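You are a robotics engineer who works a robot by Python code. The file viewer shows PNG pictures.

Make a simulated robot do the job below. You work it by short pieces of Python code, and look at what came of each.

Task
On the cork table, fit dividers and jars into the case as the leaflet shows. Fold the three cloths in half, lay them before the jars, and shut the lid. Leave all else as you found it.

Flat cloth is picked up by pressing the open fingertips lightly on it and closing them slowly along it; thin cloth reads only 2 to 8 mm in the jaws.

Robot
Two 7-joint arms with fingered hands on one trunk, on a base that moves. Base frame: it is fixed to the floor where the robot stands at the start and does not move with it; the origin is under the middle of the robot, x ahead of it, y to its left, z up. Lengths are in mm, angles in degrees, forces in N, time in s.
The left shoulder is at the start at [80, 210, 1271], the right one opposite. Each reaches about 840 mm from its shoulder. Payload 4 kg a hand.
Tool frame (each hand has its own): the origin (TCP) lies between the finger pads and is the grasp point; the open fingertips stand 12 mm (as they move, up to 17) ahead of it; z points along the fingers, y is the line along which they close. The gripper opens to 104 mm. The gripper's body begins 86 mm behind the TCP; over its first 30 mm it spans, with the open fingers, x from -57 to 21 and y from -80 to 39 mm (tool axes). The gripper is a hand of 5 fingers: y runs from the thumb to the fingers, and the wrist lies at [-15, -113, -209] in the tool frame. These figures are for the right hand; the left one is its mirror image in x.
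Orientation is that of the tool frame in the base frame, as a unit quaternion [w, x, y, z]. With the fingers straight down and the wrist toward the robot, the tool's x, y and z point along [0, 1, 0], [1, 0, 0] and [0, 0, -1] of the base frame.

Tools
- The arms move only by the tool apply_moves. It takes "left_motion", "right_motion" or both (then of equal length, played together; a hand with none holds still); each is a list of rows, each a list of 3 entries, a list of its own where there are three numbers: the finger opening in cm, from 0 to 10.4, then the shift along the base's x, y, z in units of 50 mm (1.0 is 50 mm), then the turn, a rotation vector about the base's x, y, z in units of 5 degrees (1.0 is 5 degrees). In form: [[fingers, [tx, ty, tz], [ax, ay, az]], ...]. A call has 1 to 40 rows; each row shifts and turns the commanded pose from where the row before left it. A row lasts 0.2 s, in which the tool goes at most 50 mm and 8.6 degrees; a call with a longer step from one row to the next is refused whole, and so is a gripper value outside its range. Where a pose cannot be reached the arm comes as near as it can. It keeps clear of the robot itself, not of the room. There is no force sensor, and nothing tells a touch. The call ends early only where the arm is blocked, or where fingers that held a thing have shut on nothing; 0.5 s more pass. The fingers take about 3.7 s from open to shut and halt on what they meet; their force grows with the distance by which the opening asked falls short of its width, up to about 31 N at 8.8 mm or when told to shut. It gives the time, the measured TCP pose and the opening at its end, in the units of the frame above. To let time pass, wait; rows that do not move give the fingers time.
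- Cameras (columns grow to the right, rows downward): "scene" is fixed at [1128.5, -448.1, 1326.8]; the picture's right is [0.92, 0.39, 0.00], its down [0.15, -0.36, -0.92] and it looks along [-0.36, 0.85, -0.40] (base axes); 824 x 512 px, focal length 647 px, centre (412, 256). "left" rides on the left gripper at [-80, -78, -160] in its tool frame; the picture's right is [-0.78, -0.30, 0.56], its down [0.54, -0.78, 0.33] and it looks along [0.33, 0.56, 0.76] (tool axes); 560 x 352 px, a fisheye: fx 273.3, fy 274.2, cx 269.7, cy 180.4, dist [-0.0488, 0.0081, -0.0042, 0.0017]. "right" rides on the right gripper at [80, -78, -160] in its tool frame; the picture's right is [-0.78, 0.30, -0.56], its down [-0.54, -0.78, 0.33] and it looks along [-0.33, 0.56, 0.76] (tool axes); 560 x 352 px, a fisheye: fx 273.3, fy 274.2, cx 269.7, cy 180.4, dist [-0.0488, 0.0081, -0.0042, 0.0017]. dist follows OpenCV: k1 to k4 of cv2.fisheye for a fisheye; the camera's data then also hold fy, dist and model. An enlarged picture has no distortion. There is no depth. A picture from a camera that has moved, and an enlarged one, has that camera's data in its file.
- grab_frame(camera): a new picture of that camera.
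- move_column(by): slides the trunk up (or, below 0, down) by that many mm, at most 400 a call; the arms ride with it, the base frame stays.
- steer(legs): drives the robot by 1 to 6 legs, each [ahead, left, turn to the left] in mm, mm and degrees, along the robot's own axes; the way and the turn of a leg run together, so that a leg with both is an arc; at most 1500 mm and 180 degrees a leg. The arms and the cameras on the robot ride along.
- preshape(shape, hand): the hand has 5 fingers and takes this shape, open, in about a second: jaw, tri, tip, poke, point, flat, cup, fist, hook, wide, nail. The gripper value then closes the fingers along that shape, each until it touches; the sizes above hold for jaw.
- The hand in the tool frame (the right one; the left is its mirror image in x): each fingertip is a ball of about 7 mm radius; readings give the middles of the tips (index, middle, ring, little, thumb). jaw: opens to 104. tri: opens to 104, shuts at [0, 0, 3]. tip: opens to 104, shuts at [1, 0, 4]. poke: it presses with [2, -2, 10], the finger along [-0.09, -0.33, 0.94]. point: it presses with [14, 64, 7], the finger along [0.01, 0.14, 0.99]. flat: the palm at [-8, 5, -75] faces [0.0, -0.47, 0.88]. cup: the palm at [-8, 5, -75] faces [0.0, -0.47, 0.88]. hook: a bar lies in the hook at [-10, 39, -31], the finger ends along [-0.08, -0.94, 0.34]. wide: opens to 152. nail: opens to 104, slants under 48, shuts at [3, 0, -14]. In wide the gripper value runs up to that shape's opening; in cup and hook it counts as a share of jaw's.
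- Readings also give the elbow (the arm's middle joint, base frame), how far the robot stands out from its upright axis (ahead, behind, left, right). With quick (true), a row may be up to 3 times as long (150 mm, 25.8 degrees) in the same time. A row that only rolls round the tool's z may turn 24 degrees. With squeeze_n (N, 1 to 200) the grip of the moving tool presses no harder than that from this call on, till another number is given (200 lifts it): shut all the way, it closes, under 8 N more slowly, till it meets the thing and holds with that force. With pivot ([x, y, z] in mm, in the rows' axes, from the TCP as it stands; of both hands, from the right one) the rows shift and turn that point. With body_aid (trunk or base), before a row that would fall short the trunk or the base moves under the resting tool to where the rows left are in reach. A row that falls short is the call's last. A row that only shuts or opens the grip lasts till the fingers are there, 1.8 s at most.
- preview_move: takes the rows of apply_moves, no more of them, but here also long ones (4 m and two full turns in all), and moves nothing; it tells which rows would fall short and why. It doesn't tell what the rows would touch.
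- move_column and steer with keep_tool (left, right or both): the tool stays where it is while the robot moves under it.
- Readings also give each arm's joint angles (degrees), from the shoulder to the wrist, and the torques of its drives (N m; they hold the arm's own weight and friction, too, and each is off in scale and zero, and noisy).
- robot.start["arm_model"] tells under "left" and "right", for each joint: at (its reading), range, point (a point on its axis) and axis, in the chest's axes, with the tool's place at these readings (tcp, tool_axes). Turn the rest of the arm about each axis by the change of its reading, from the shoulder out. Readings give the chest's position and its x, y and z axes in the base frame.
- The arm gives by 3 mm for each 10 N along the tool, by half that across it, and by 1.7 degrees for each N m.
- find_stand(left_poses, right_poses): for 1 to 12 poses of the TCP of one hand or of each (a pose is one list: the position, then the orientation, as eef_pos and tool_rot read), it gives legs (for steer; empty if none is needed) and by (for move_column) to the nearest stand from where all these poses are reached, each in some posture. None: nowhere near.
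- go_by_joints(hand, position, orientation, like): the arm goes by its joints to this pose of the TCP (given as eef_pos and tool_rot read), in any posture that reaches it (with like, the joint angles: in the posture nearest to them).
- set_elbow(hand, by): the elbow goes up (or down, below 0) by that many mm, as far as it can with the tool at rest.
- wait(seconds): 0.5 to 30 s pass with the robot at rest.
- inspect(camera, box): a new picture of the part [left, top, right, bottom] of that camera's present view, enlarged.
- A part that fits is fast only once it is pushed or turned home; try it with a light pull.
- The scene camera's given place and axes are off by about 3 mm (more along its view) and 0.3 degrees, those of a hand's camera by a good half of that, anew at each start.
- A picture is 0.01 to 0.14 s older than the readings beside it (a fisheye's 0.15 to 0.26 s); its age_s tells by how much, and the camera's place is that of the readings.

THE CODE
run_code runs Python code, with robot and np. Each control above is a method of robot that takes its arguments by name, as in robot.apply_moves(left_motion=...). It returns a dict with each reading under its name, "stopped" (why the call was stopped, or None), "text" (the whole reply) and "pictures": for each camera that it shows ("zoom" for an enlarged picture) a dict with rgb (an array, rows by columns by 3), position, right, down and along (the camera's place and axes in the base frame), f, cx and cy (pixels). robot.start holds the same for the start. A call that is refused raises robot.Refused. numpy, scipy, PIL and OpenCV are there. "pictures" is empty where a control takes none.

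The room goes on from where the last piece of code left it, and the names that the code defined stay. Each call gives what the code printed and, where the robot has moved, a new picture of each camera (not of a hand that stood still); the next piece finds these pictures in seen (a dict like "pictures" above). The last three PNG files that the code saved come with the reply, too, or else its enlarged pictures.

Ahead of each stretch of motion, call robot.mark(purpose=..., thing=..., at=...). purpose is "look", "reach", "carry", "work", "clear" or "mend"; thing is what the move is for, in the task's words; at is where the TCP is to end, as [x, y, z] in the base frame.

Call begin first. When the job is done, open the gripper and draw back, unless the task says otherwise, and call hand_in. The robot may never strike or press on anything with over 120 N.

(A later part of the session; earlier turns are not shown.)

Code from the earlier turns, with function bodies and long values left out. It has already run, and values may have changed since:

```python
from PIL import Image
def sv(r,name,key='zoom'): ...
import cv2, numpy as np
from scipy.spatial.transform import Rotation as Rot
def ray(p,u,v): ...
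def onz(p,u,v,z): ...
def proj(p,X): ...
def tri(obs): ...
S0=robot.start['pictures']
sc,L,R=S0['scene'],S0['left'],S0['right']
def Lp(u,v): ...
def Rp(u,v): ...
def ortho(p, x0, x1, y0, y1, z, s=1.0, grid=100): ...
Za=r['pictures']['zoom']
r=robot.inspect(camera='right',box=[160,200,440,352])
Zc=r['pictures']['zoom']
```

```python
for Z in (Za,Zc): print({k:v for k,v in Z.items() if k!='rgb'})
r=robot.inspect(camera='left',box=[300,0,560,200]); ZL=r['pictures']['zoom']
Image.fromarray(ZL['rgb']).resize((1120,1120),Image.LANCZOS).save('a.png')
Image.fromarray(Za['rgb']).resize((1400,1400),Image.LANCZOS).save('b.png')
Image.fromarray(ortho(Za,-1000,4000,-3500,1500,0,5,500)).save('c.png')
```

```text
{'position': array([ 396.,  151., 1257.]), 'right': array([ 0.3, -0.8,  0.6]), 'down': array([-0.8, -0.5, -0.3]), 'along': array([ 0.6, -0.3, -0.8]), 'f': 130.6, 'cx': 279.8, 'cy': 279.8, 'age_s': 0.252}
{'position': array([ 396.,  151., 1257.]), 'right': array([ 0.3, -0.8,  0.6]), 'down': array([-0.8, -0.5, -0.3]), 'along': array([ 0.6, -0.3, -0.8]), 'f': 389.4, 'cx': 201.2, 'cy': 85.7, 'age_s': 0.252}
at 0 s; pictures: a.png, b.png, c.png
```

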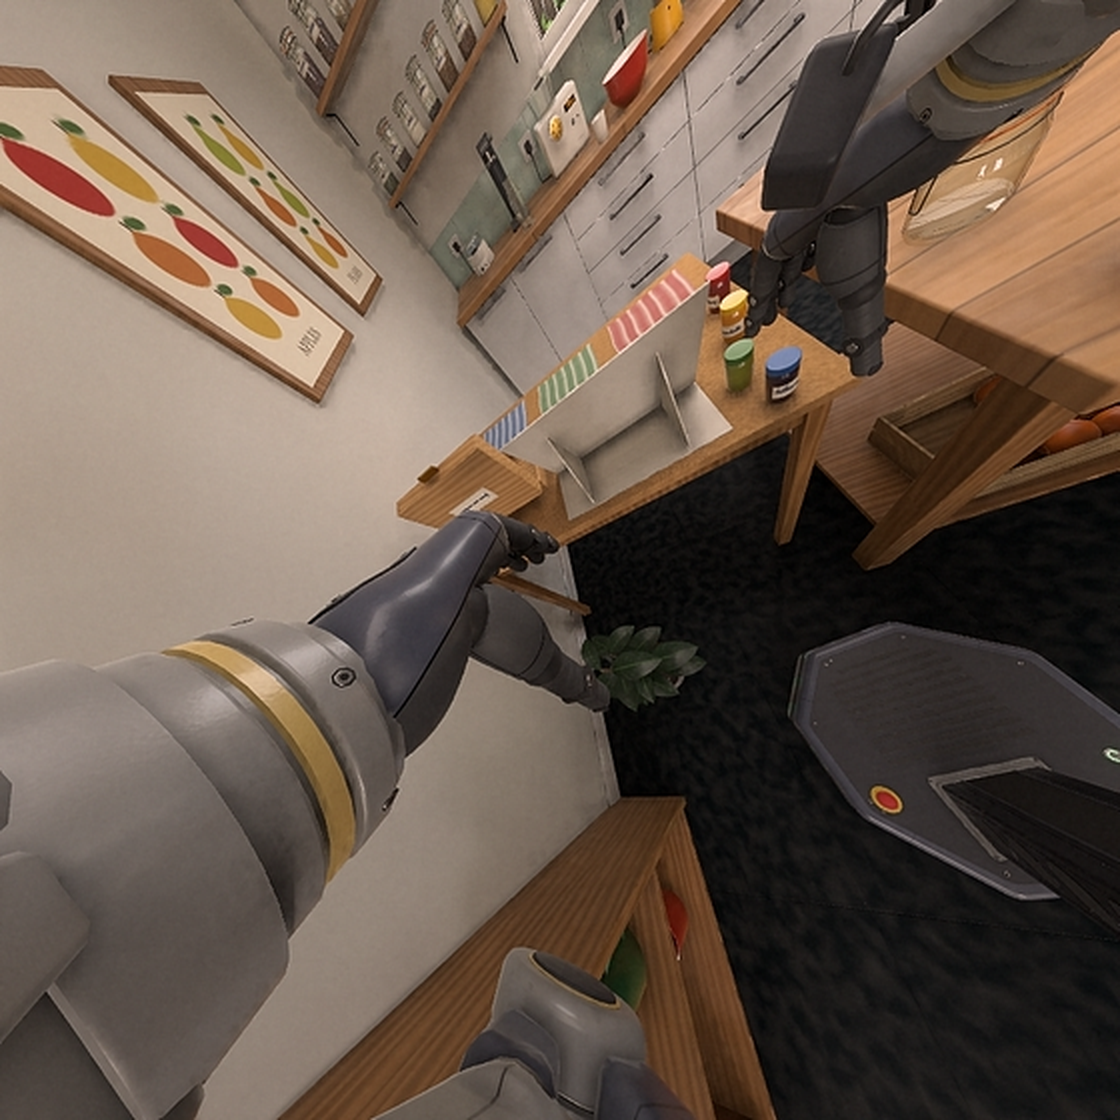

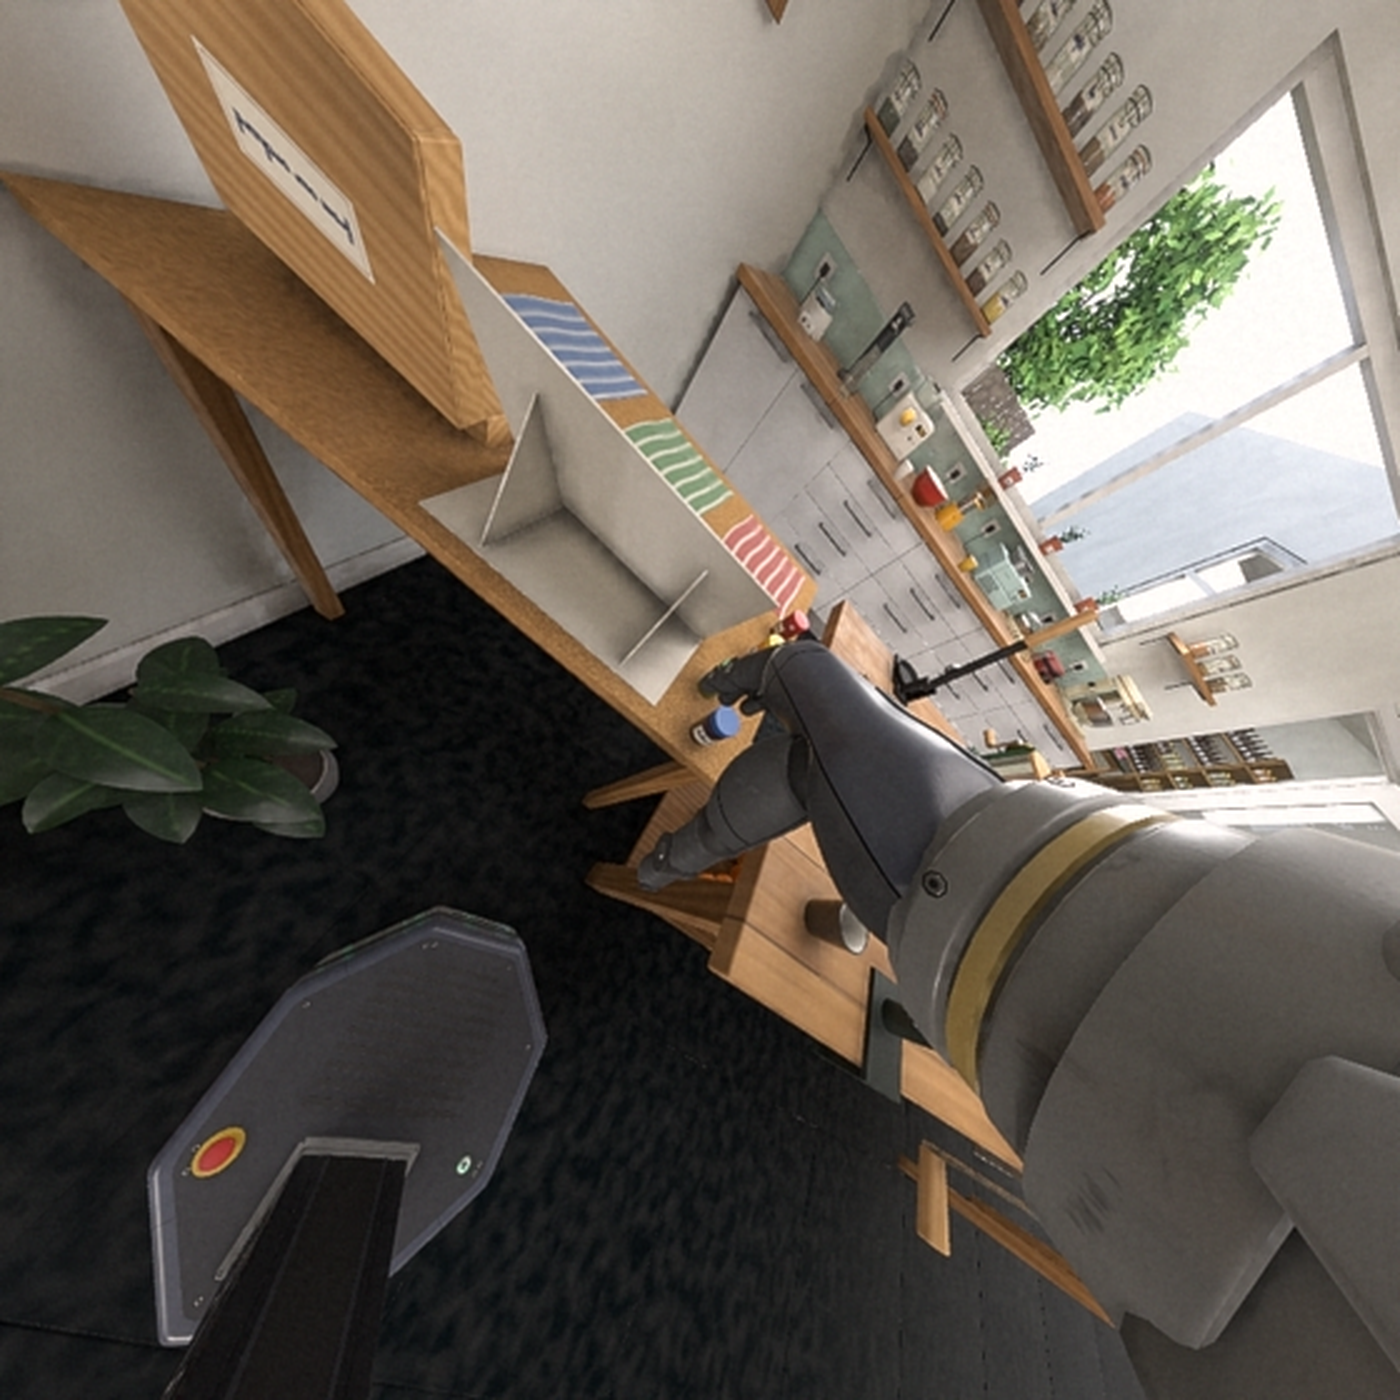

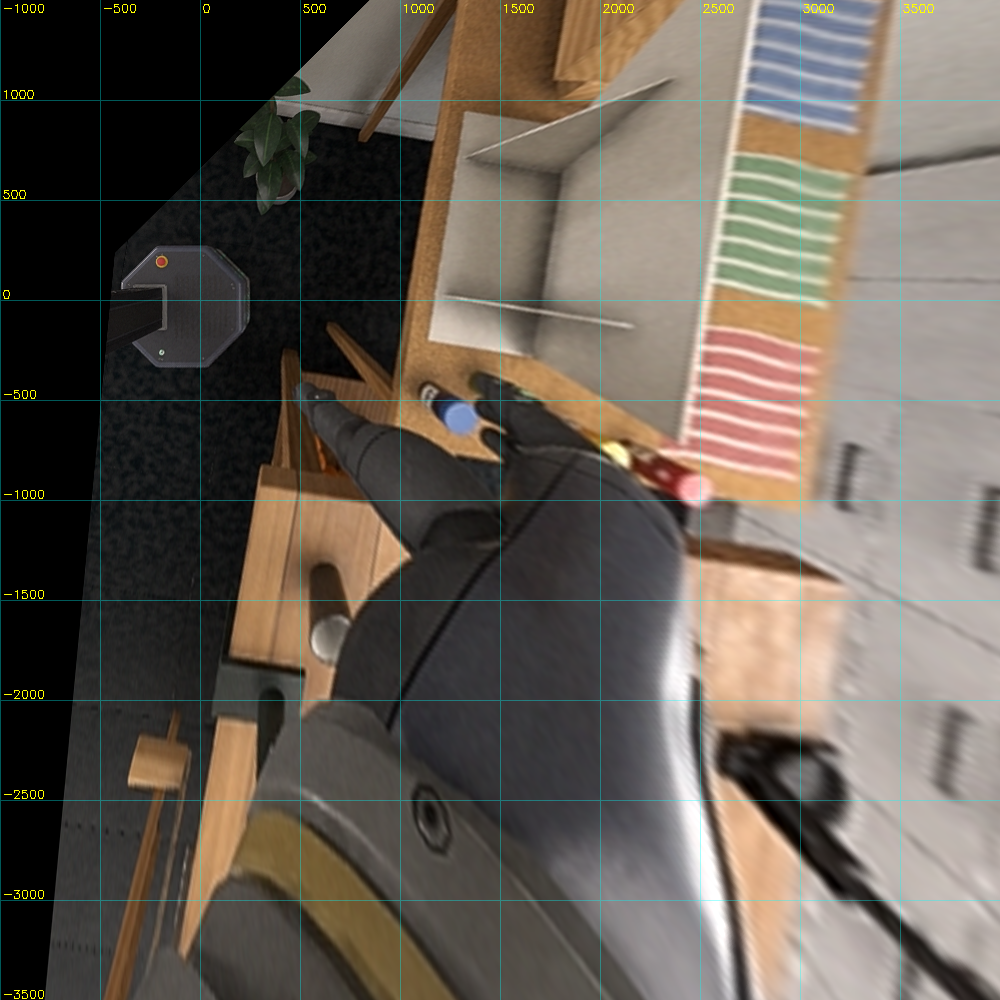

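```python
def LW(u,v): return (ZL,(u+.5)/2-.5,(v+.5)/2-.5)
def RW(u,v): return (Za,(u+.5)/2.5-.5,(v+.5)/2.5-.5)
print('island far corner',tri([LW(718,208),RW(842,601)]))
print('counter corner',tri([LW(460,292),RW(741,265)]))
print('red bowl',tri([LW(625,75),RW(930,487)]))
print('table far right',tri([LW(689,254),RW(818,577)]))
for n,a in dict(farleft=RW(548,268),nearleft=RW(0,175),nearright=LW(858,378),farright=RW(818,577),farright2=LW(689,254)).items(): print(n,onz(*a,802))
for z in (880,900,920):
    print(z,[onz(*a,z) for a in (RW(725,975),RW(862,1068),RW(1020,1175),RW(842,601),RW(950,730))])
print('counter front',[onz(*a,900) for a in (RW(741,265),RW(900,495),RW(1090,765))])
print('shelf',[onz(*a,0) for a in (LW(683,798),LW(620,798),LW(775,1115))])
Image.fromarray(ortho(ZL,-1500,2000,-1500,1500,0,3.5,500)).save('a.png')
Image.fromarray(ortho(Za,-500,2500,-2500,500,900,3,250)).save('b.png')
```

```text
island far corner (array([1080.6, -227.4,  952.1]), [6.6, 6.6])
counter corner (array([1475.4,  339.5, 1126.8]), [36.5, 36.5])
red bowl (array([2774. , -843.5,  968.3]), [2.2, 2.2])
table far right (array([970.3, -96.6, 990.1]), [4.6, 4.6])
farleft [1521.6  722.   802. ]
nearleft [769.4 848.8 802. ]
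nearright [ 600.3 -153.6  802. ]
farright [1392.6 -280.9  802. ]
farright2 [1344.5 -287.   802. ]
880 [array([ 366.5, -168.3,  880. ]), array([ 318.9, -430.5,  880. ]), array([ 240.6, -863.9,  880. ]), array([1222.8, -307.8,  880. ]), array([1128.9, -858.5,  880. ])]
900 [array([ 368.1, -151.4,  900. ]), array([ 323. , -399.6,  900. ]), array([ 248.8, -810. ,  900. ]), array([1179. , -283.4,  900. ]), array([1090., -805.,  900.])]
920 [array([ 369.7, -134.4,  920. ]), array([ 327.1, -368.8,  920. ]), array([ 257. , -756.2,  920. ]), array([1135.1, -259.1,  920. ]), array([1051.1, -751.4,  920. ])]
counter front [array([2704.2,  547.9,  900. ]), array([2449.3, -644.3,  900. ]), array([ 2062. , -2872.9,   900. ])]
shelf [array([-45.6, 729.7,   0. ]), array([  1.3, 991.4,   0. ]), array([-682.3,  847.1,    0. ])]
at 0 s; pictures: a.png, b.png
```

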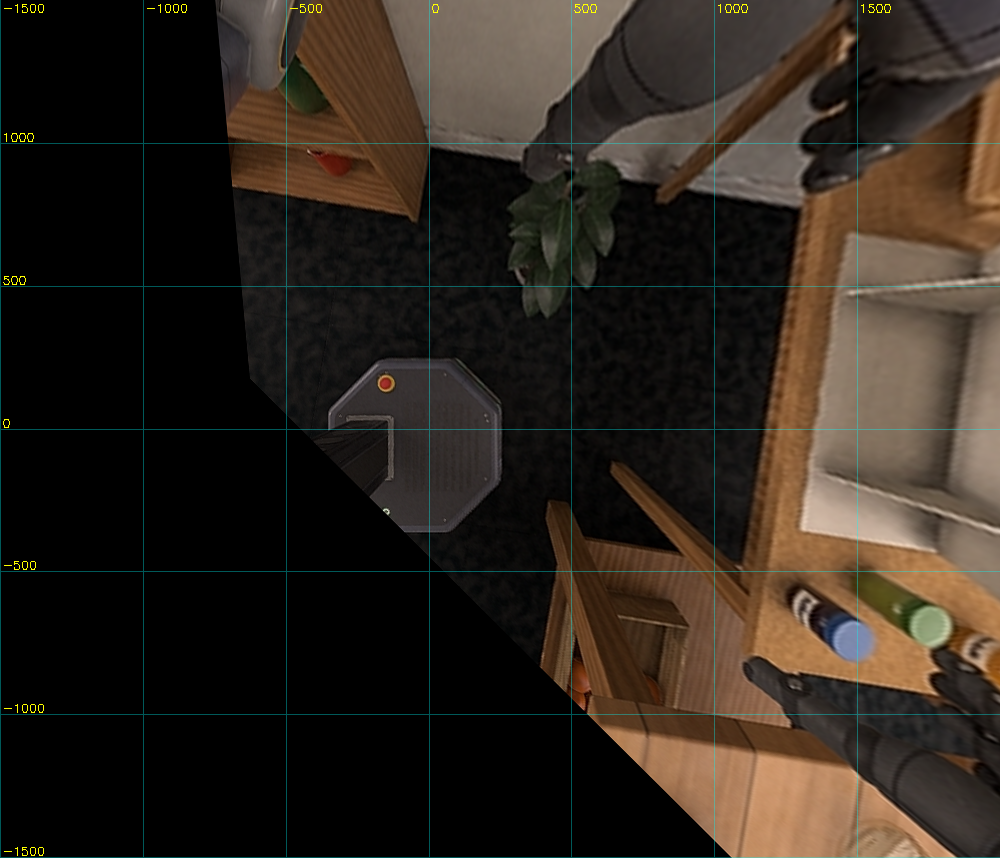

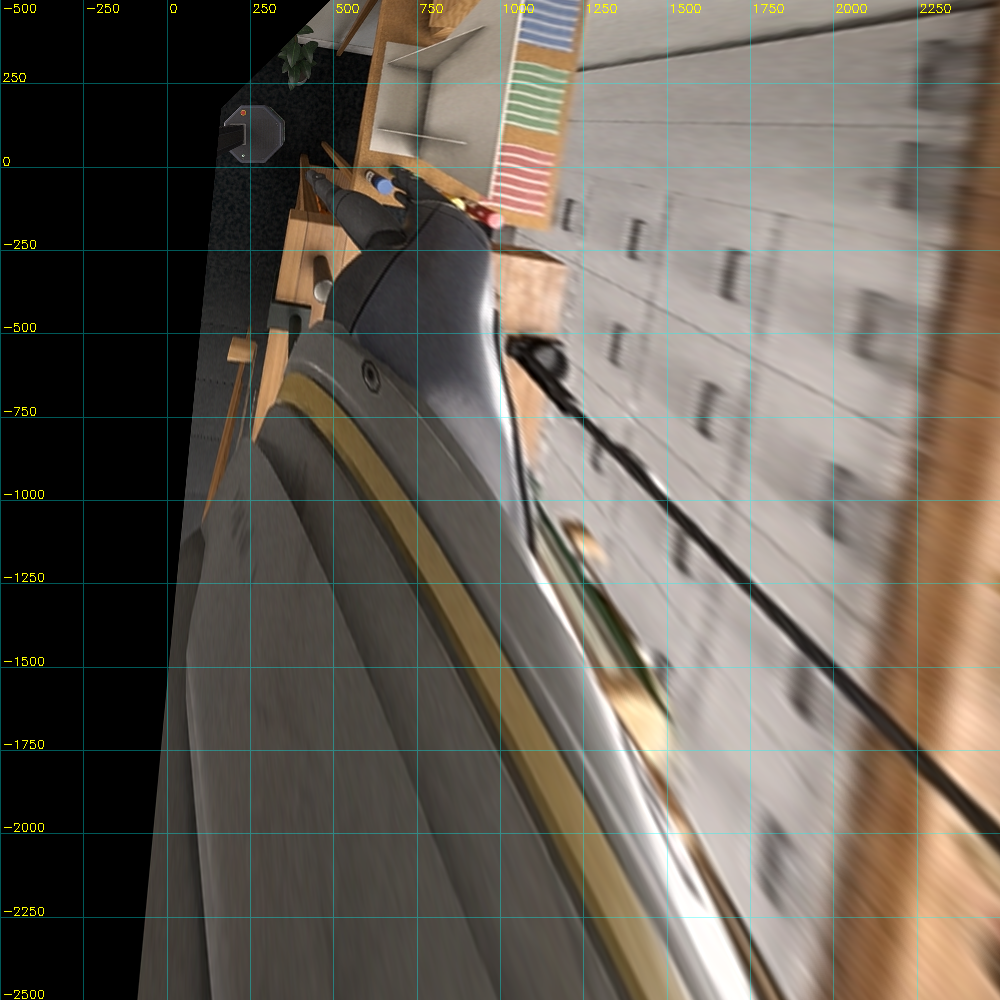

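```python
from scipy.optimize import least_squares
AM=robot.start['arm_model']
def q2R(q): return Rot.from_quat([q[1],q[2],q[3],q[0]]).as_matrix()
def R2q(Rm):
    x,y,z,w=Rot.from_matrix(Rm).as_quat(); return [float(w),float(x),float(y),float(z)]
def rod(a,t):
    K=np.array([[0,-a[2],a[1]],[a[2],0,-a[0]],[-a[1],a[0],0]]); return np.eye(3)+np.sin(t)*K+(1-np.cos(t))*K@K
_AM={h:dict(at=np.array(AM[h]['at']),pt=np.array(AM[h]['point']),ax=np.array(AM[h]['axis'])/np.linalg.norm(AM[h]['axis'],axis=1)[:,None],tcp=np.array(AM[h]['tcp']),R=np.array(AM[h]['tool_axes']).T,rng=np.array(AM[h]['range'])) for h in AM}
def fk(h,q):
    m=_AM[h]; Rm=np.eye(3); t=np.zeros(3); pts=[]
    for i in range(7):
        pts.append(Rm@m['pt'][i]+t)
        Ri=rod(m['ax'][i],np.radians(q[i]-m['at'][i]))
        t=t+Rm@(m['pt'][i]-Ri@m['pt'][i]); Rm=Rm@Ri
    return Rm@m['tcp']+t,Rm@m['R'],np.array(pts)
def ik(h,p,Rm,q0,w=0.02,qref=None):
    m=_AM[h]; lo,hi=m['rng'][:,0]+2,m['rng'][:,1]-2; mid=(lo+hi)/2; half=(hi-lo)/2
    def f(q):
        a,b,_=fk(h,q)
        return np.concatenate([a-p,Rot.from_matrix(b@Rm.T).as_rotvec()*200,w*50*((q-mid)/half)**3 if qref is None else w*(q-qref)])
    s=least_squares(f,np.clip(q0,lo+.1,hi-.1),bounds=(lo,hi),max_nfev=60)
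    e=s.fun; return s.x,np.linalg.norm(e[:3]),np.degrees(np.linalg.norm(e[3:6])/200)
for h in ('left','right'):
    p,Rm,pts=fk(h,_AM[h]['at']); print(h,p,np.linalg.norm(pts[3]-pts[1]),np.linalg.norm(pts[5]-pts[3]),np.linalg.norm(pts[6]-pts[5]),np.linalg.norm(p-pts[6]))
    p,Rm,pts=fk(h,np.zeros(7)); print(p,Rm,pts,sep='\n')
RD=np.array([[0,1,0],[1,0,0],[0,0,-1.]]).T
for h,s in (('left',1),('right',-1)):
  for P in ([400,170*s,-200],[380,200*s,-250],[420,200*s,-150],[450,200*s,-400],[550,200*s,-450],[650,200*s,-450]):
    q,e1,e2=ik(h,np.array(P,float),RD,_AM[h]['at']); print(h,P,q,round(e1,1),round(e2,1),fk(h,q)[2][3])
```

```text
left [323.9 347.5 -89.7] 300.6937644847328 300.65586639877824 70.02092544375573 169.74654635661958
[  44.2  194.4 -834.9]
[[ 0.   0.8 -0.6]
 [ 1.   0.   0. ]
 [ 0.  -0.6 -0.8]]
[[  77.7  207.5   70.6]
 [  77.9  207.6    0.6]
 [  78.   207.8  -89.4]
 [  58.4  208.3 -299.5]
 [  78.7  208.4 -395.4]
 [  79.1  209.  -599.4]
 [  79.2  209.  -669.4]]
right [ 469.8   66.3 -171.2] 300.64314394311407 300.6803285883531 69.96056031793913 169.78188949354993
[  43.9 -195.7 -835.6]
[[-0.   0.8 -0.6]
 [ 1.   0.   0. ]
 [ 0.  -0.6 -0.8]]
[[  77.7 -212.5   69.8]
 [  77.8 -212.4   -0.2]
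 [  77.9 -212.2  -90.1]
 [  58.3 -211.8 -300.2]
 [  78.5 -211.6 -396.1]
 [  78.8 -211.2 -600.2]
 [  78.9 -211.1 -670.2]]
left [400, 170, -200] [-105.   -64.    96.1  136.5   45.5  -82.4   52.2] 23.4 8.0 [ 128.5  472.6 -132.2]
left [380, 200, -250] [-105.   -53.1   90.1  135.2   33.3  -90.5   47.1] 1.9 0.6 [ 121.   445.  -178.9]
left [420, 200, -150] [-105.   -64.   111.5  132.8   56.1  -87.1   42.6] 27.7 9.5 [ 129.1  470.1 -136.9]
left [450, 200, -400] [-43.2  -0.6  44.5 107.6   1.2 -70.3  -1.1] 0.0 0.0 [  56.2  209.9 -299.3]
left [550, 200, -450] [-105.   -21.1   90.    89.4    9.6  -44.9   19.8] 32.3 9.1 [  87.1  317.9 -279. ]
left [650, 200, -450] [-105.   -23.4   90.    83.2   10.6  -27.8   21. ] 95.1 20.3 [  89.9  328.3 -274.5]
right [400, -170, -200] [-72.3  80.3  82.8 131.3 -56.3 -81.5 -57.3] 0.0 0.0 [148.9  75.  -52.4]
right [380, -200, -250] [ -68.2   38.3   81.1  134.9  -24.3 -100.7  -36.7] 0.0 0.0 [ 128.1  -34.4 -237.2]
right [420, -200, -150] [-62.1  92.4  75.  126.1 -67.7 -84.3 -63.9] 0.0 0.0 [201.1  61.7   7.9]
right [450, -200, -400] [ -8.9  -0.4   9.6 107.8   0.4 -70.5  -0.7] 0.0 0.0 [  56.5 -211.8 -300.1]
right [550, -200, -450] [-37.4  22.   52.   80.5  -7.6 -58.6 -16.3] 0.0 0.0 [ 149.  -138.  -282.6]
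right [650, -200, -450] [-22.   41.9  48.5  53.4 -18.4 -49.6 -20. ] 0.0 0.0 [ 249.3 -126.7 -231.8]
at 0 s; pictures: none, as the robot has not moved
```

```python
def Rz(d): return Rot.from_euler('z',d,degrees=True).as_matrix()
def Ry(d): return Rot.from_euler('y',d,degrees=True).as_matrix()
def Rx(d): return Rot.from_euler('x',d,degrees=True).as_matrix()
NAT=np.array([0,5,0,115,0,-80,0.])
TQ={}
for h,s in (('left',1),('right',-1)):
    Rm=Ry(-15)@RD
    q,e1,e2=ik(h,np.array([430,200*s,-300.]),Rm,NAT,w=0.05,qref=NAT); print(h,q,e1,e2,Rm[:,2]); TQ[h]=q
    for t in np.linspace(0,1,6):
        p,Rr,pts=fk(h,_AM[h]['at']*(1-t)+q*t); print('  ',p,pts[3],pts[5])
```

```text
left [  0.9  -8.2   1.1 127.8   1.9 -67.8  -1.8] 0.017607519456784668 0.00844015697306111 [ 0.3  0.  -1. ]
   [323.9 347.5 -89.7] [  93.1  476.4 -133.3] [209.8 362.3 119.2]
   [ 295.6  382.2 -208.5] [   3.9  437.1 -179. ] [224.8 388.7  19.1]
   [ 263.4  358.4 -311.8] [ -50.7  369.8 -217.5] [216.  376.7 -78.8]
   [ 273.2  293.3 -370.8] [ -63.3  295.8 -249.8] [ 215.6  326.2 -141.7]
   [ 338.3  229.9 -367.8] [ -36.9  236.  -275.9] [ 236.8  264.2 -154.7]
   [ 430.  200. -300.] [  16.   206.9 -293.7] [ 266.3  215.  -127.3]
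right [  0.4  -8.    0.5 128.    0.7 -68.   -0.8] 0.017271266342386408 0.008241430886295536 [ 0.3  0.  -1. ]
   [ 469.8   66.3 -171.2] [ 154.7   13.8 -182.7] [355.8  51.1  37.7]
   [ 516.7  -18.9 -196.7] [ 180.8  -50.5 -231.6] [375.3 -17.1  -4.7]
   [ 529.9  -96.1 -224.3] [ 175.  -118.2 -268.7] [373.1 -83.1 -45.2]
   [ 514.3 -155.6 -254.5] [ 139.4 -174.8 -292.1] [ 351.1 -141.3  -81.2]
   [ 477.3 -191.1 -282.9] [  82.3 -208.1 -300.8] [ 313.4 -186.5 -109.6]
   [ 430. -200. -300.] [  16.6 -211.2 -294.5] [ 266.4 -215.  -127.2]
at 0 s; pictures: none, as the robot has not moved
```

```python
ST={}
def upd(r):
    for k,v in r.items():
        if k not in ('pictures','text'): ST[k]=v
    return r
def brief(r=None):
    if r is not None: upd(r)
    print('t',ST.get('clock'),'stopped',ST.get('stopped'),'base',ST.get('robot x, y, heading'),'chest',ST.get('chest position'))
    for h in ('left','right'):
        print(' ',h,ST.get(h+'_eef_pos'),ST.get(h+'_tool_rot'),'open',ST.get(h+'_opening'),'q',ST.get(h+'_joint angles'))
upd(robot.start)
def chest():
    return np.array(ST['chest position']),np.array(ST['chest axes']).T
robot.mark(purpose='reach',thing='long divider (drive round to the front of the cork table)',at=[430,200,1141])
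upd(robot.move_column(by=170))
c,A=chest()
for h,s in (('left',1),('right',-1)):
    r=robot.go_by_joints(hand=h,position=(c+A@np.array([430,200*s,-300.])).tolist(),orientation=R2q(A@Ry(-15)@RD),like=TQ[h].tolist()); upd(r)
print(r['text'])
```

```text
clock: 11.4
left_eef_pos: [431.8, 201.2, 1139.4]
left_tool_rot: [0.091, 0.702, 0.7, 0.091]
left_opening: 103.7
left_shape: jaw
left_fingertips: [[-6.1, 57.2, 2.7], [11.6, 59.4, 4.7], [28.1, 60.0, -0.2], [42.7, 57.1, -19.1], [-0.1, -58.9, 2.3]]
left_joint angles: [-1.1, -8.4, 2.9, 128.1, 2.0, -67.8, -1.6]
left_joint torques: [0.23, 2.05, -0.08, 8.01, 0.1, 1.41, 0.07]
left_elbow: [16.0, 210.0, 1147.0]
right_eef_pos: [431.9, -197.7, 1140.0]
right_tool_rot: [0.092, 0.701, 0.701, 0.093]
right_opening: 103.7
right_shape: jaw
right_fingertips: [[6.0, 57.6, 2.5], [-11.2, 58.7, 3.9], [-28.3, 59.1, -0.1], [-42.5, 57.2, -19.1], [0.7, -59.0, 1.7]]
right_joint angles: [-0.2, -8.5, 1.1, 128.2, 0.9, -67.7, -0.7]
right_joint torques: [0.36, 2.22, 0.42, 5.56, 0.11, 0.96, -0.2]
right_elbow: [16.0, -210.0, 1147.0]
trunk travel left (down, up): [-816.0, 24.0]
robot x, y, heading: [1.4, -0.3, 0.1]
stands out: [500.0, 270.0, 280.0, 280.0]
chest position: [1.8, 0.1, 1441.0]
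chest axes: [[1.0, 0.0, -0.0013], [0.0, 1.0, 0.0], [0.0013, 0.0, 1.0]]
at 11 s; pictures: scene, right, left
```

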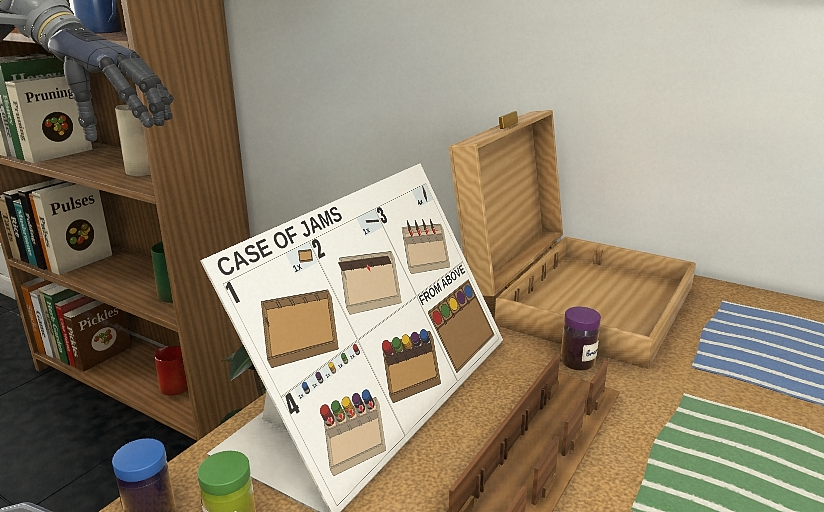

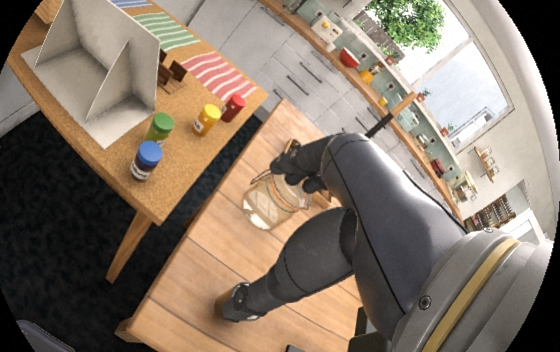

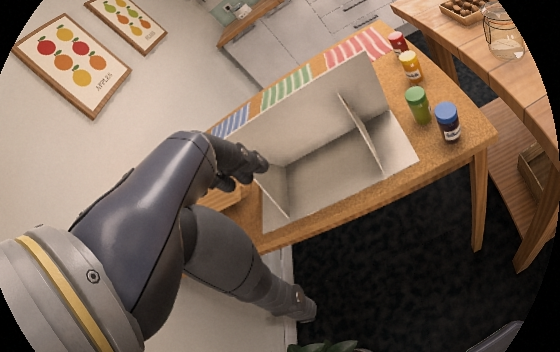

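```python
P1=dict(seen)
def zoom(cam,box,name=None,scale=1):
    r=robot.inspect(camera=cam,box=[float(b) for b in box]); z=r['pictures']['zoom']
    if name:
        im=Image.fromarray(z['rgb'])
        if scale!=1: im=im.resize((int(im.width*scale),int(im.height*scale)),Image.LANCZOS)
        im.save(name)
    return z
def wide(cam,name=None,scale=2): return zoom(cam,[300,0,560,200],name,scale)
W1r=wide('right','a.png')
J1r=zoom('right',[110,70,270,210],'b.png',2)
J1l=zoom('left',[360,20,500,160],'c.png',2)
```

```text
at 11 s; pictures: a.png, b.png, c.png
```

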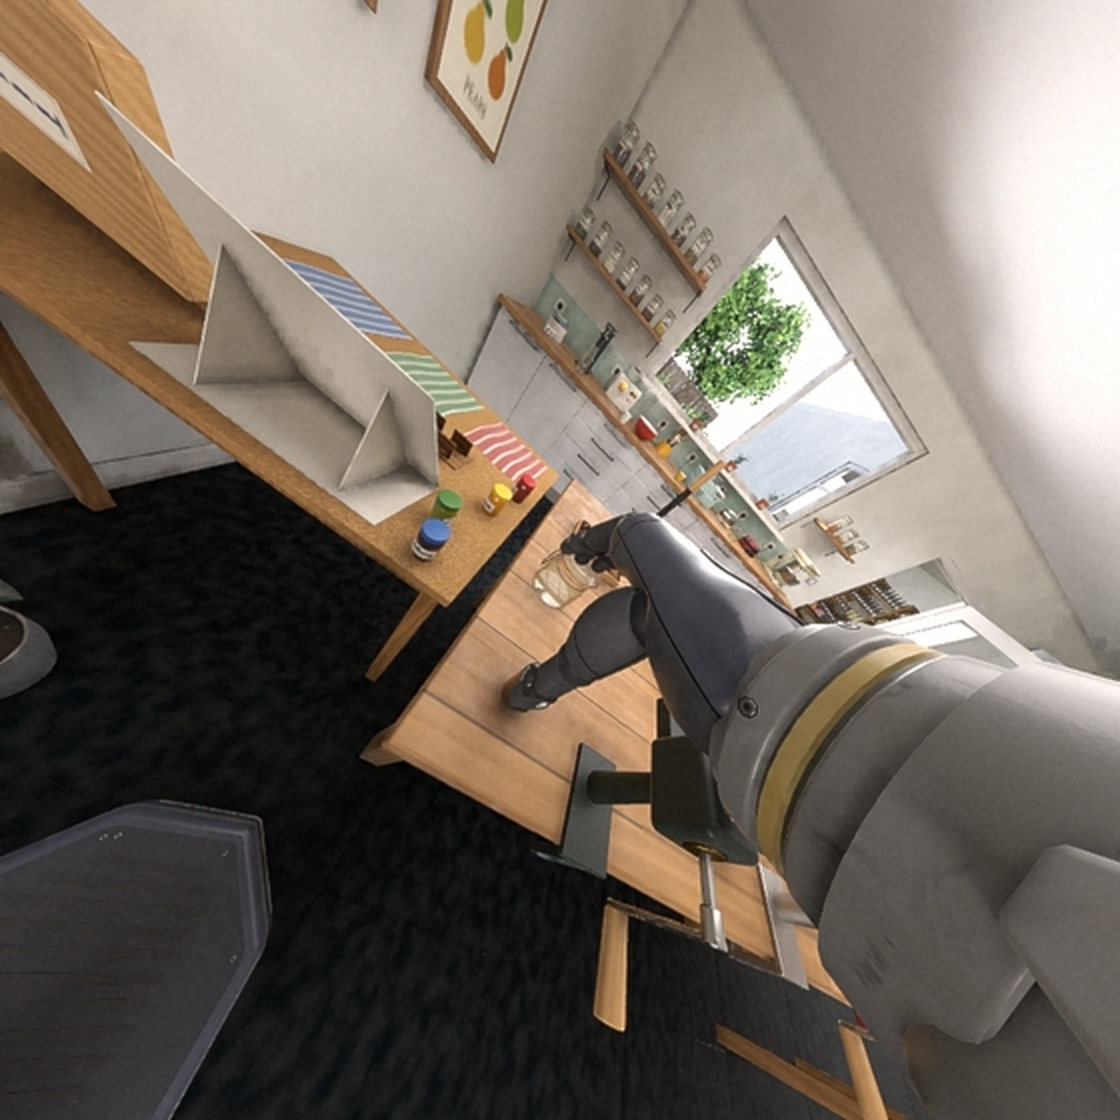

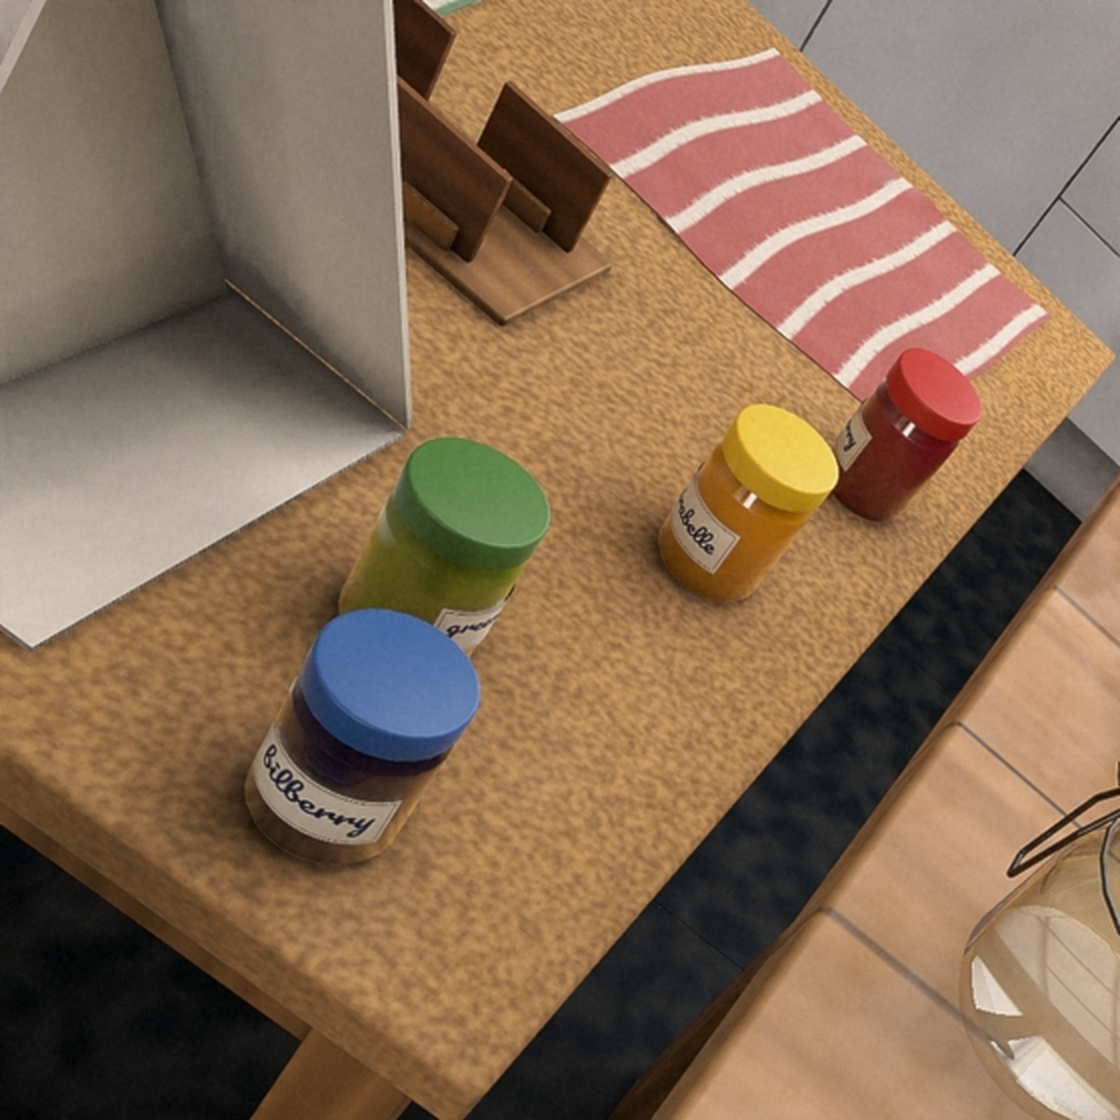

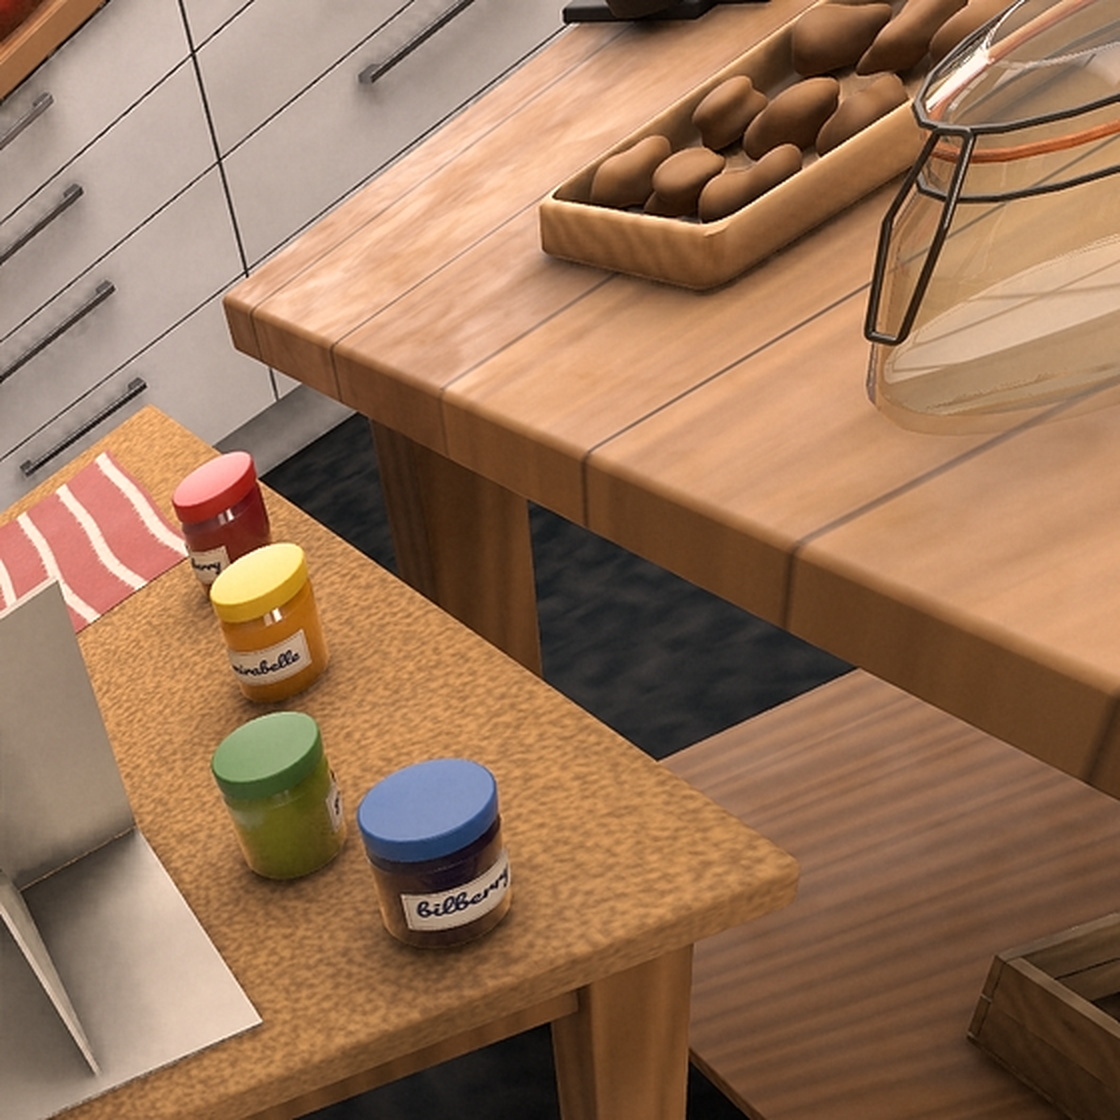

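```python
def px(p,u,v,s): return (p,(u+.5)/s-.5,(v+.5)/s-.5)
cu,su=np.cos(np.radians(-10)),np.sin(np.radians(-10))
RU=Rz(-10)   # room frame -> base
def uv(X): return RU.T@np.array(X,float)
def xy(U): return RU@np.array(U,float)
JAR={}
for n,a,b in (('blue',(397,675),(427,799)),('green',(478,494),(266,747)),('yellow',(787,449),(256,572)),('red',(940,386),(213,479))):
    X,e=tri([px(J1r,*a,2),px(J1l,*b,2)]); JAR[n]=X; print(n,X,uv(X),e)
for n,a,b in (('tablecorner far',(1115,352),(150,405)),('stand corner',(33,645),(261,1020)),('leaflet foot',(408,428),(136,828)),('red cloth',(1047,314),(104,452))):
    X,e=tri([px(J1r,*a,2),px(J1l,*b,2)]); print(n,X,uv(X),e)
X,e=tri([px(W1r,575,480,2),px(J1l,226,298,2)]);print('island',X,uv(X),e)
X,e=tri([px(W1r,610,1027,2),RW(940,1252)]);print('crank end',X,uv(X),e)
X,e=tri([px(W1r,618,905,2),RW(930,1147)]);print('crank root',X,uv(X),e)
X=onz(*px(W1r,718,1032,2),0);print('leg',X,uv(X))
X,e=tri([px(W1r,718,1032,2),RW(902,1163)]);print('leg',X,uv(X),e)
print(uv(onz(*px(W1r,388,742,2),900)),uv(onz(*px(W1r,865,1020,2),900)))
```

```text
blue [666.7 -72.3 883.8] [669.1  44.6 883.8] [0.6, 0.6]
green [758.  -54.6 883.6] [755.9  77.9 883.6] [1.1, 1.1]
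yellow [ 895.  -133.4  883.9] [904.6  24.1 883.9] [0.8, 0.8]
red [1018.9 -178.6  884.5] [1034.4    1.   884.5] [1.9, 1.9]
tablecorner far [1353.2 -289.   806. ] [1382.9  -49.6  806. ] [4.3, 4.3]
stand corner [665.2  24.2 807.1] [650.9 139.4 807.1] [1.1, 1.1]
leaflet foot [853.9  -5.4 805.8] [841.8 143.  805.8] [2.9, 2.9]
red cloth [1338.  -233.6  804.2] [1358.2    2.3  804.2] [2.7, 2.7]
island [1267.4 -332.6  871.9] [1305.9 -107.4  871.9] [1.3, 1.3]
crank end [ 219.9 -437.   961.2] [ 292.4 -392.1  961.2] [0.4, 0.4]
crank root [ 281.5 -467.5  942.6] [ 358.4 -411.5  942.6] [1.2, 1.2]
leg [ -101.6 -2050.1     0. ] [  255.9 -2036.6     0. ]
leg [  -58.  -1825.2   146.6] [  259.8 -1807.5   146.6] [4.9, 4.9]
[ 387.9 -105.   900. ] [  383.9 -1092.3   900. ]
at 11 s; pictures: none, as the robot has not moved
```

```python
def leg_to(x0,y0,h0,x1,y1,h1):
    th=np.radians(h1-h0); d=Rz(-h0)[:2,:2]@np.array([x1-x0,y1-y0])
    if abs(th)>1e-6:
        d=(Rz(-(h1-h0)/2)[:2,:2]@d)*(th/2)/np.sin(th/2)
    return [float(d[0]),float(d[1]),float(h1-h0)]
def legs_uv(wps):
    x,y,h=ST['robot x, y, heading']; out=[]
    for (u,v,hh) in wps:   # hh: heading in the room frame
        X=xy([u,v,0]); H=hh-10
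        H=h+((H-h+180)%360-180)
        out.append(leg_to(x,y,h,X[0],X[1],H)); x,y,h=X[0],X[1],H
    return out
def where():
    x,y,h=ST['robot x, y, heading']; U=uv([x,y,0]); return np.array([U[0],U[1],(h+10+180)%360-180])
lg=legs_uv([(-220,-100,-90)]); print(lg)
robot.mark(purpose='reach',thing='long divider (drive round the island)',at=xy([-20,-530,1140]).tolist())
brief(robot.steer(legs=lg)); print(where())
W2l=wide('left','a.png'); W2r=wide('right','b.png')
```

```text
[[-120.29770258780177, -249.32600985455426, -100.1]]
t 16.3 stopped None base [-240.2, -57.1, -101.0] chest [-237.1, -57.6, 1441.0]
  left [-124.4, -518.8, 1139.2] [0.128, 0.987, -0.099, -0.013] open 103.7 q [-1.1, -8.4, 2.9, 128.0, 2.0, -67.8, -1.6]
  right [-515.5, -440.6, 1140.0] [0.129, 0.987, -0.098, -0.013] open 103.7 q [-0.2, -8.4, 1.1, 128.1, 0.9, -67.8, -0.7]
[-226.6  -97.9  -91. ]
at 16 s; pictures: scene, right, left, a.png, b.png
```

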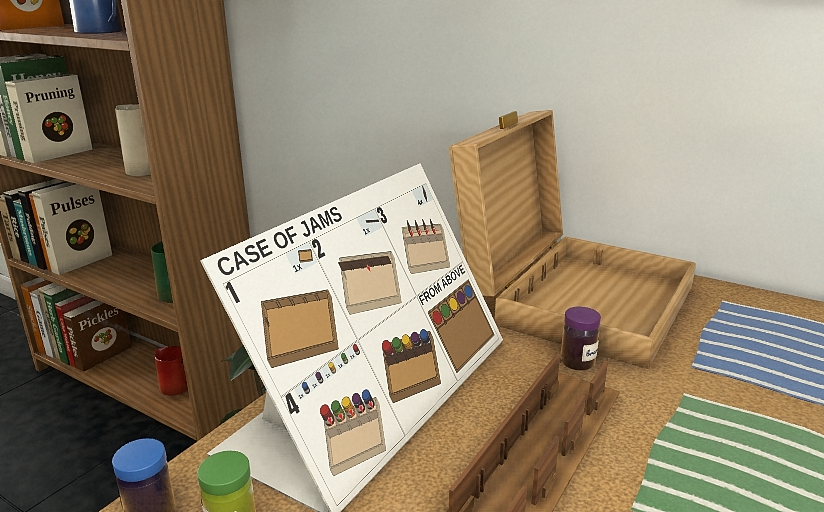

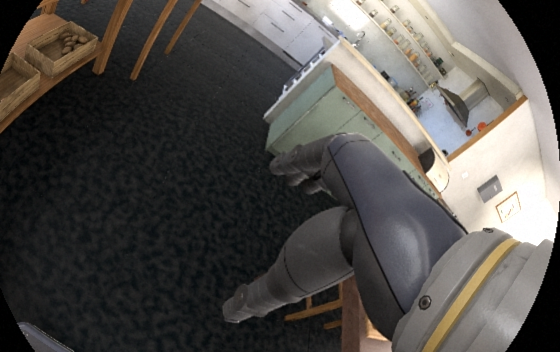

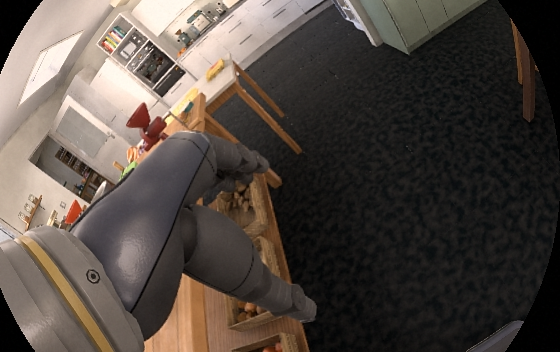

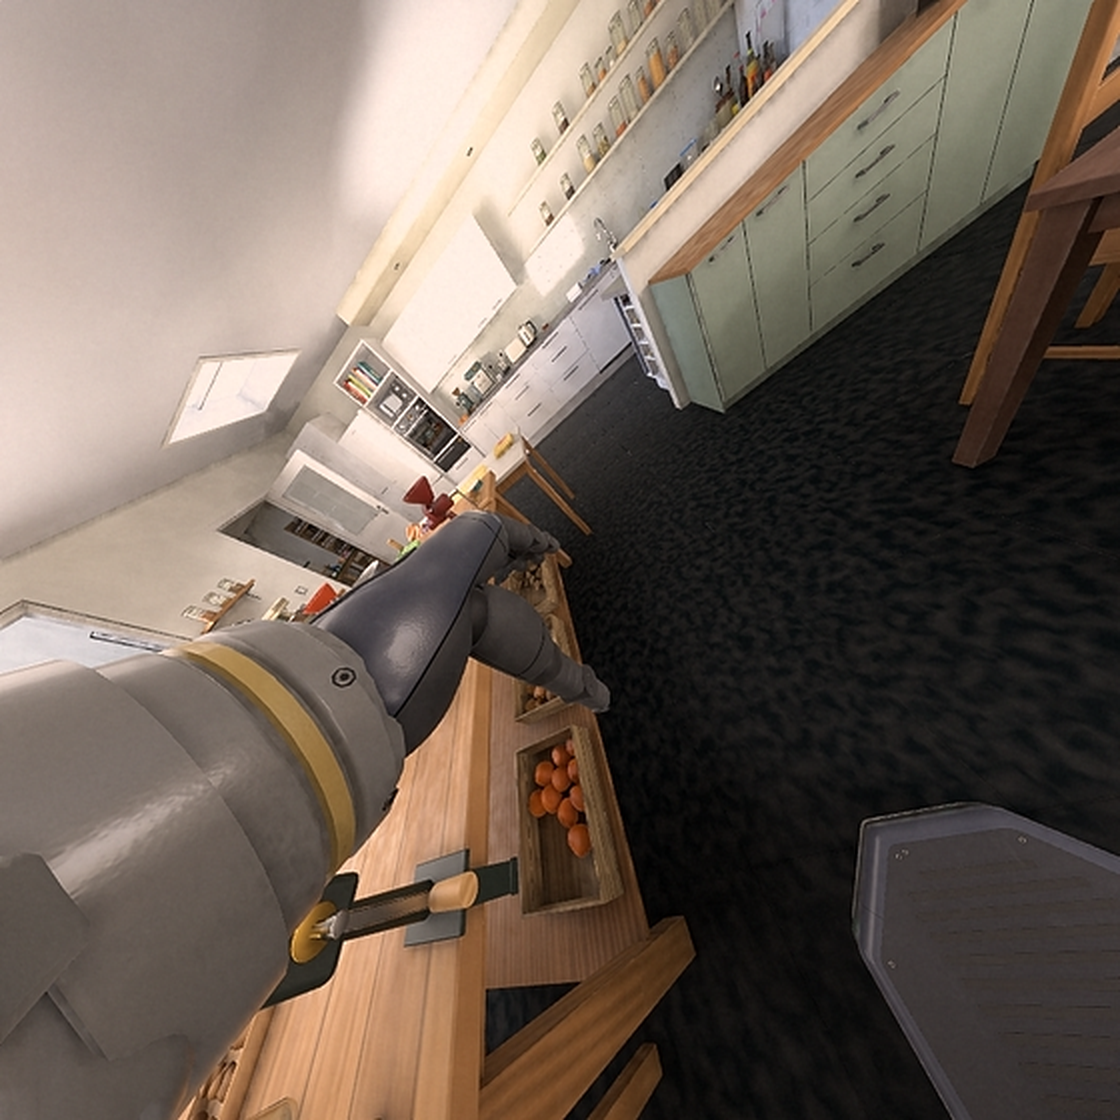

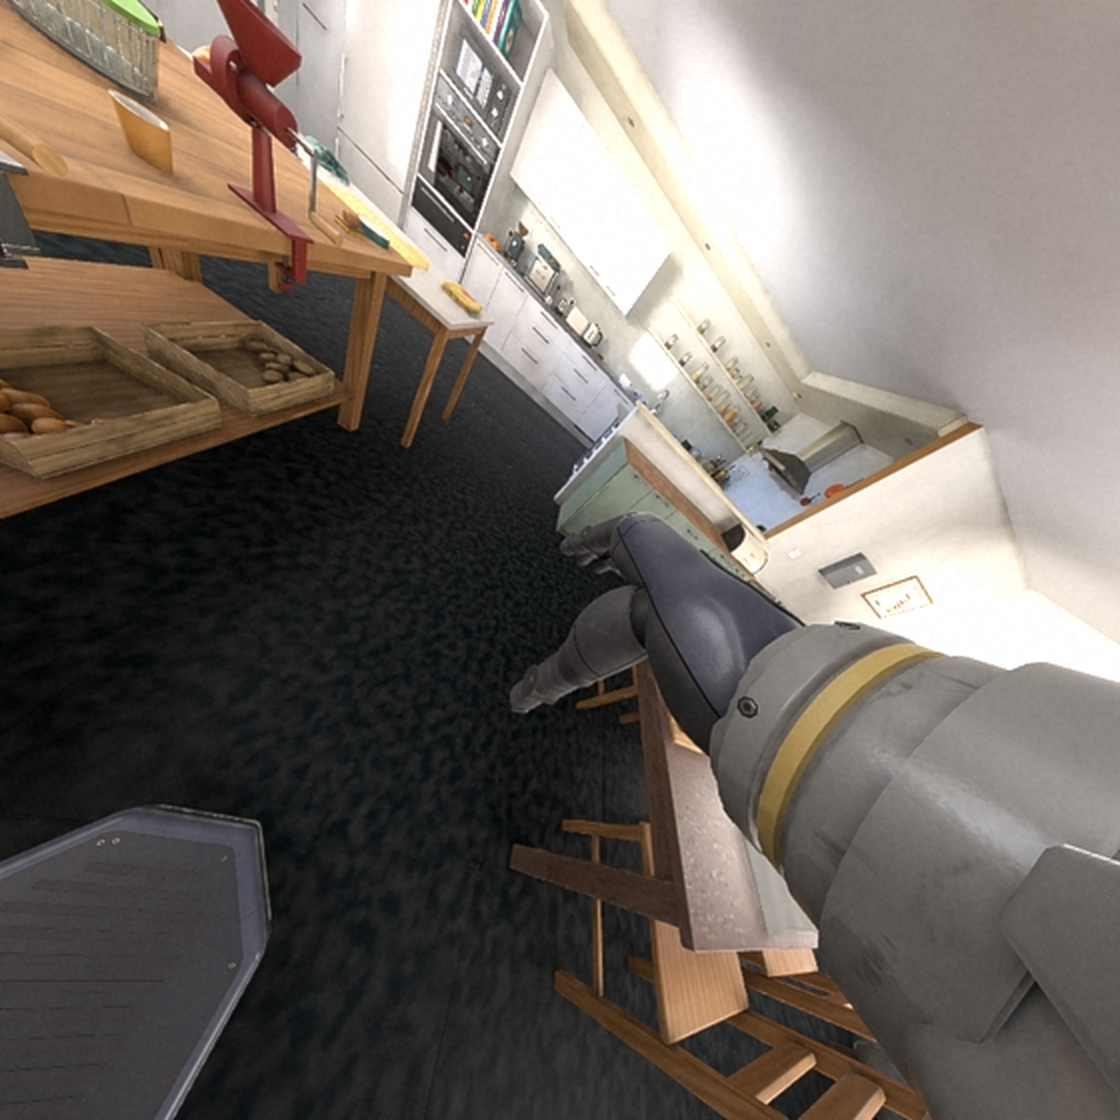

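```python
def camuv(p):
    q=dict(p)
    for k in ('position','right','down','along'): q[k]=RU.T@np.array(p[k],float)
    return q
def orth(p,*a,**k): return ortho(camuv(p),*a,**k)
def gam(im,g=0.6): return (255*(im/255.)**g).astype('u1')
Image.fromarray(gam(orth(W2l,-2000,3000,-5000,300,0,5,500))).save('a.png')
Image.fromarray(gam(orth(W2r,-2000,3000,-5000,300,0,5,500))).save('b.png')
for n,a in dict(t1=px(W2l,590,532,2),t2=px(W2l,575,499,2),green=px(W2l,724,413,2),wine=px(W2l,678,408,2),dleg=px(W2l,962,464,2),rt1=px(W2r,405,446,2),rt2=px(W2r,445,419,2),isl=px(W2r,349,429,2),rdleg=px(W2r,512,857,2),kit=px(W2r,540,410,2)).items(): print(n,uv(onz(*a,0)))
```

```text
t1 [  236.4 -2069.4     0. ]
t2 [  241.6 -2628.6     0. ]
green [-1005.7 -2277.3     0. ]
wine [ -910. -2757.     0.]
dleg [-1131.1 -1100.7     0. ]
rt1 [  242.5 -2059.      0. ]
rt2 [  249.3 -2673.      0. ]
isl [  481.7 -1890.4     0. ]
rdleg [-1132.8  -341.8     0. ]
kit [ -318.6 -4532.3     0. ]
at 16 s; pictures: a.png, b.png
```

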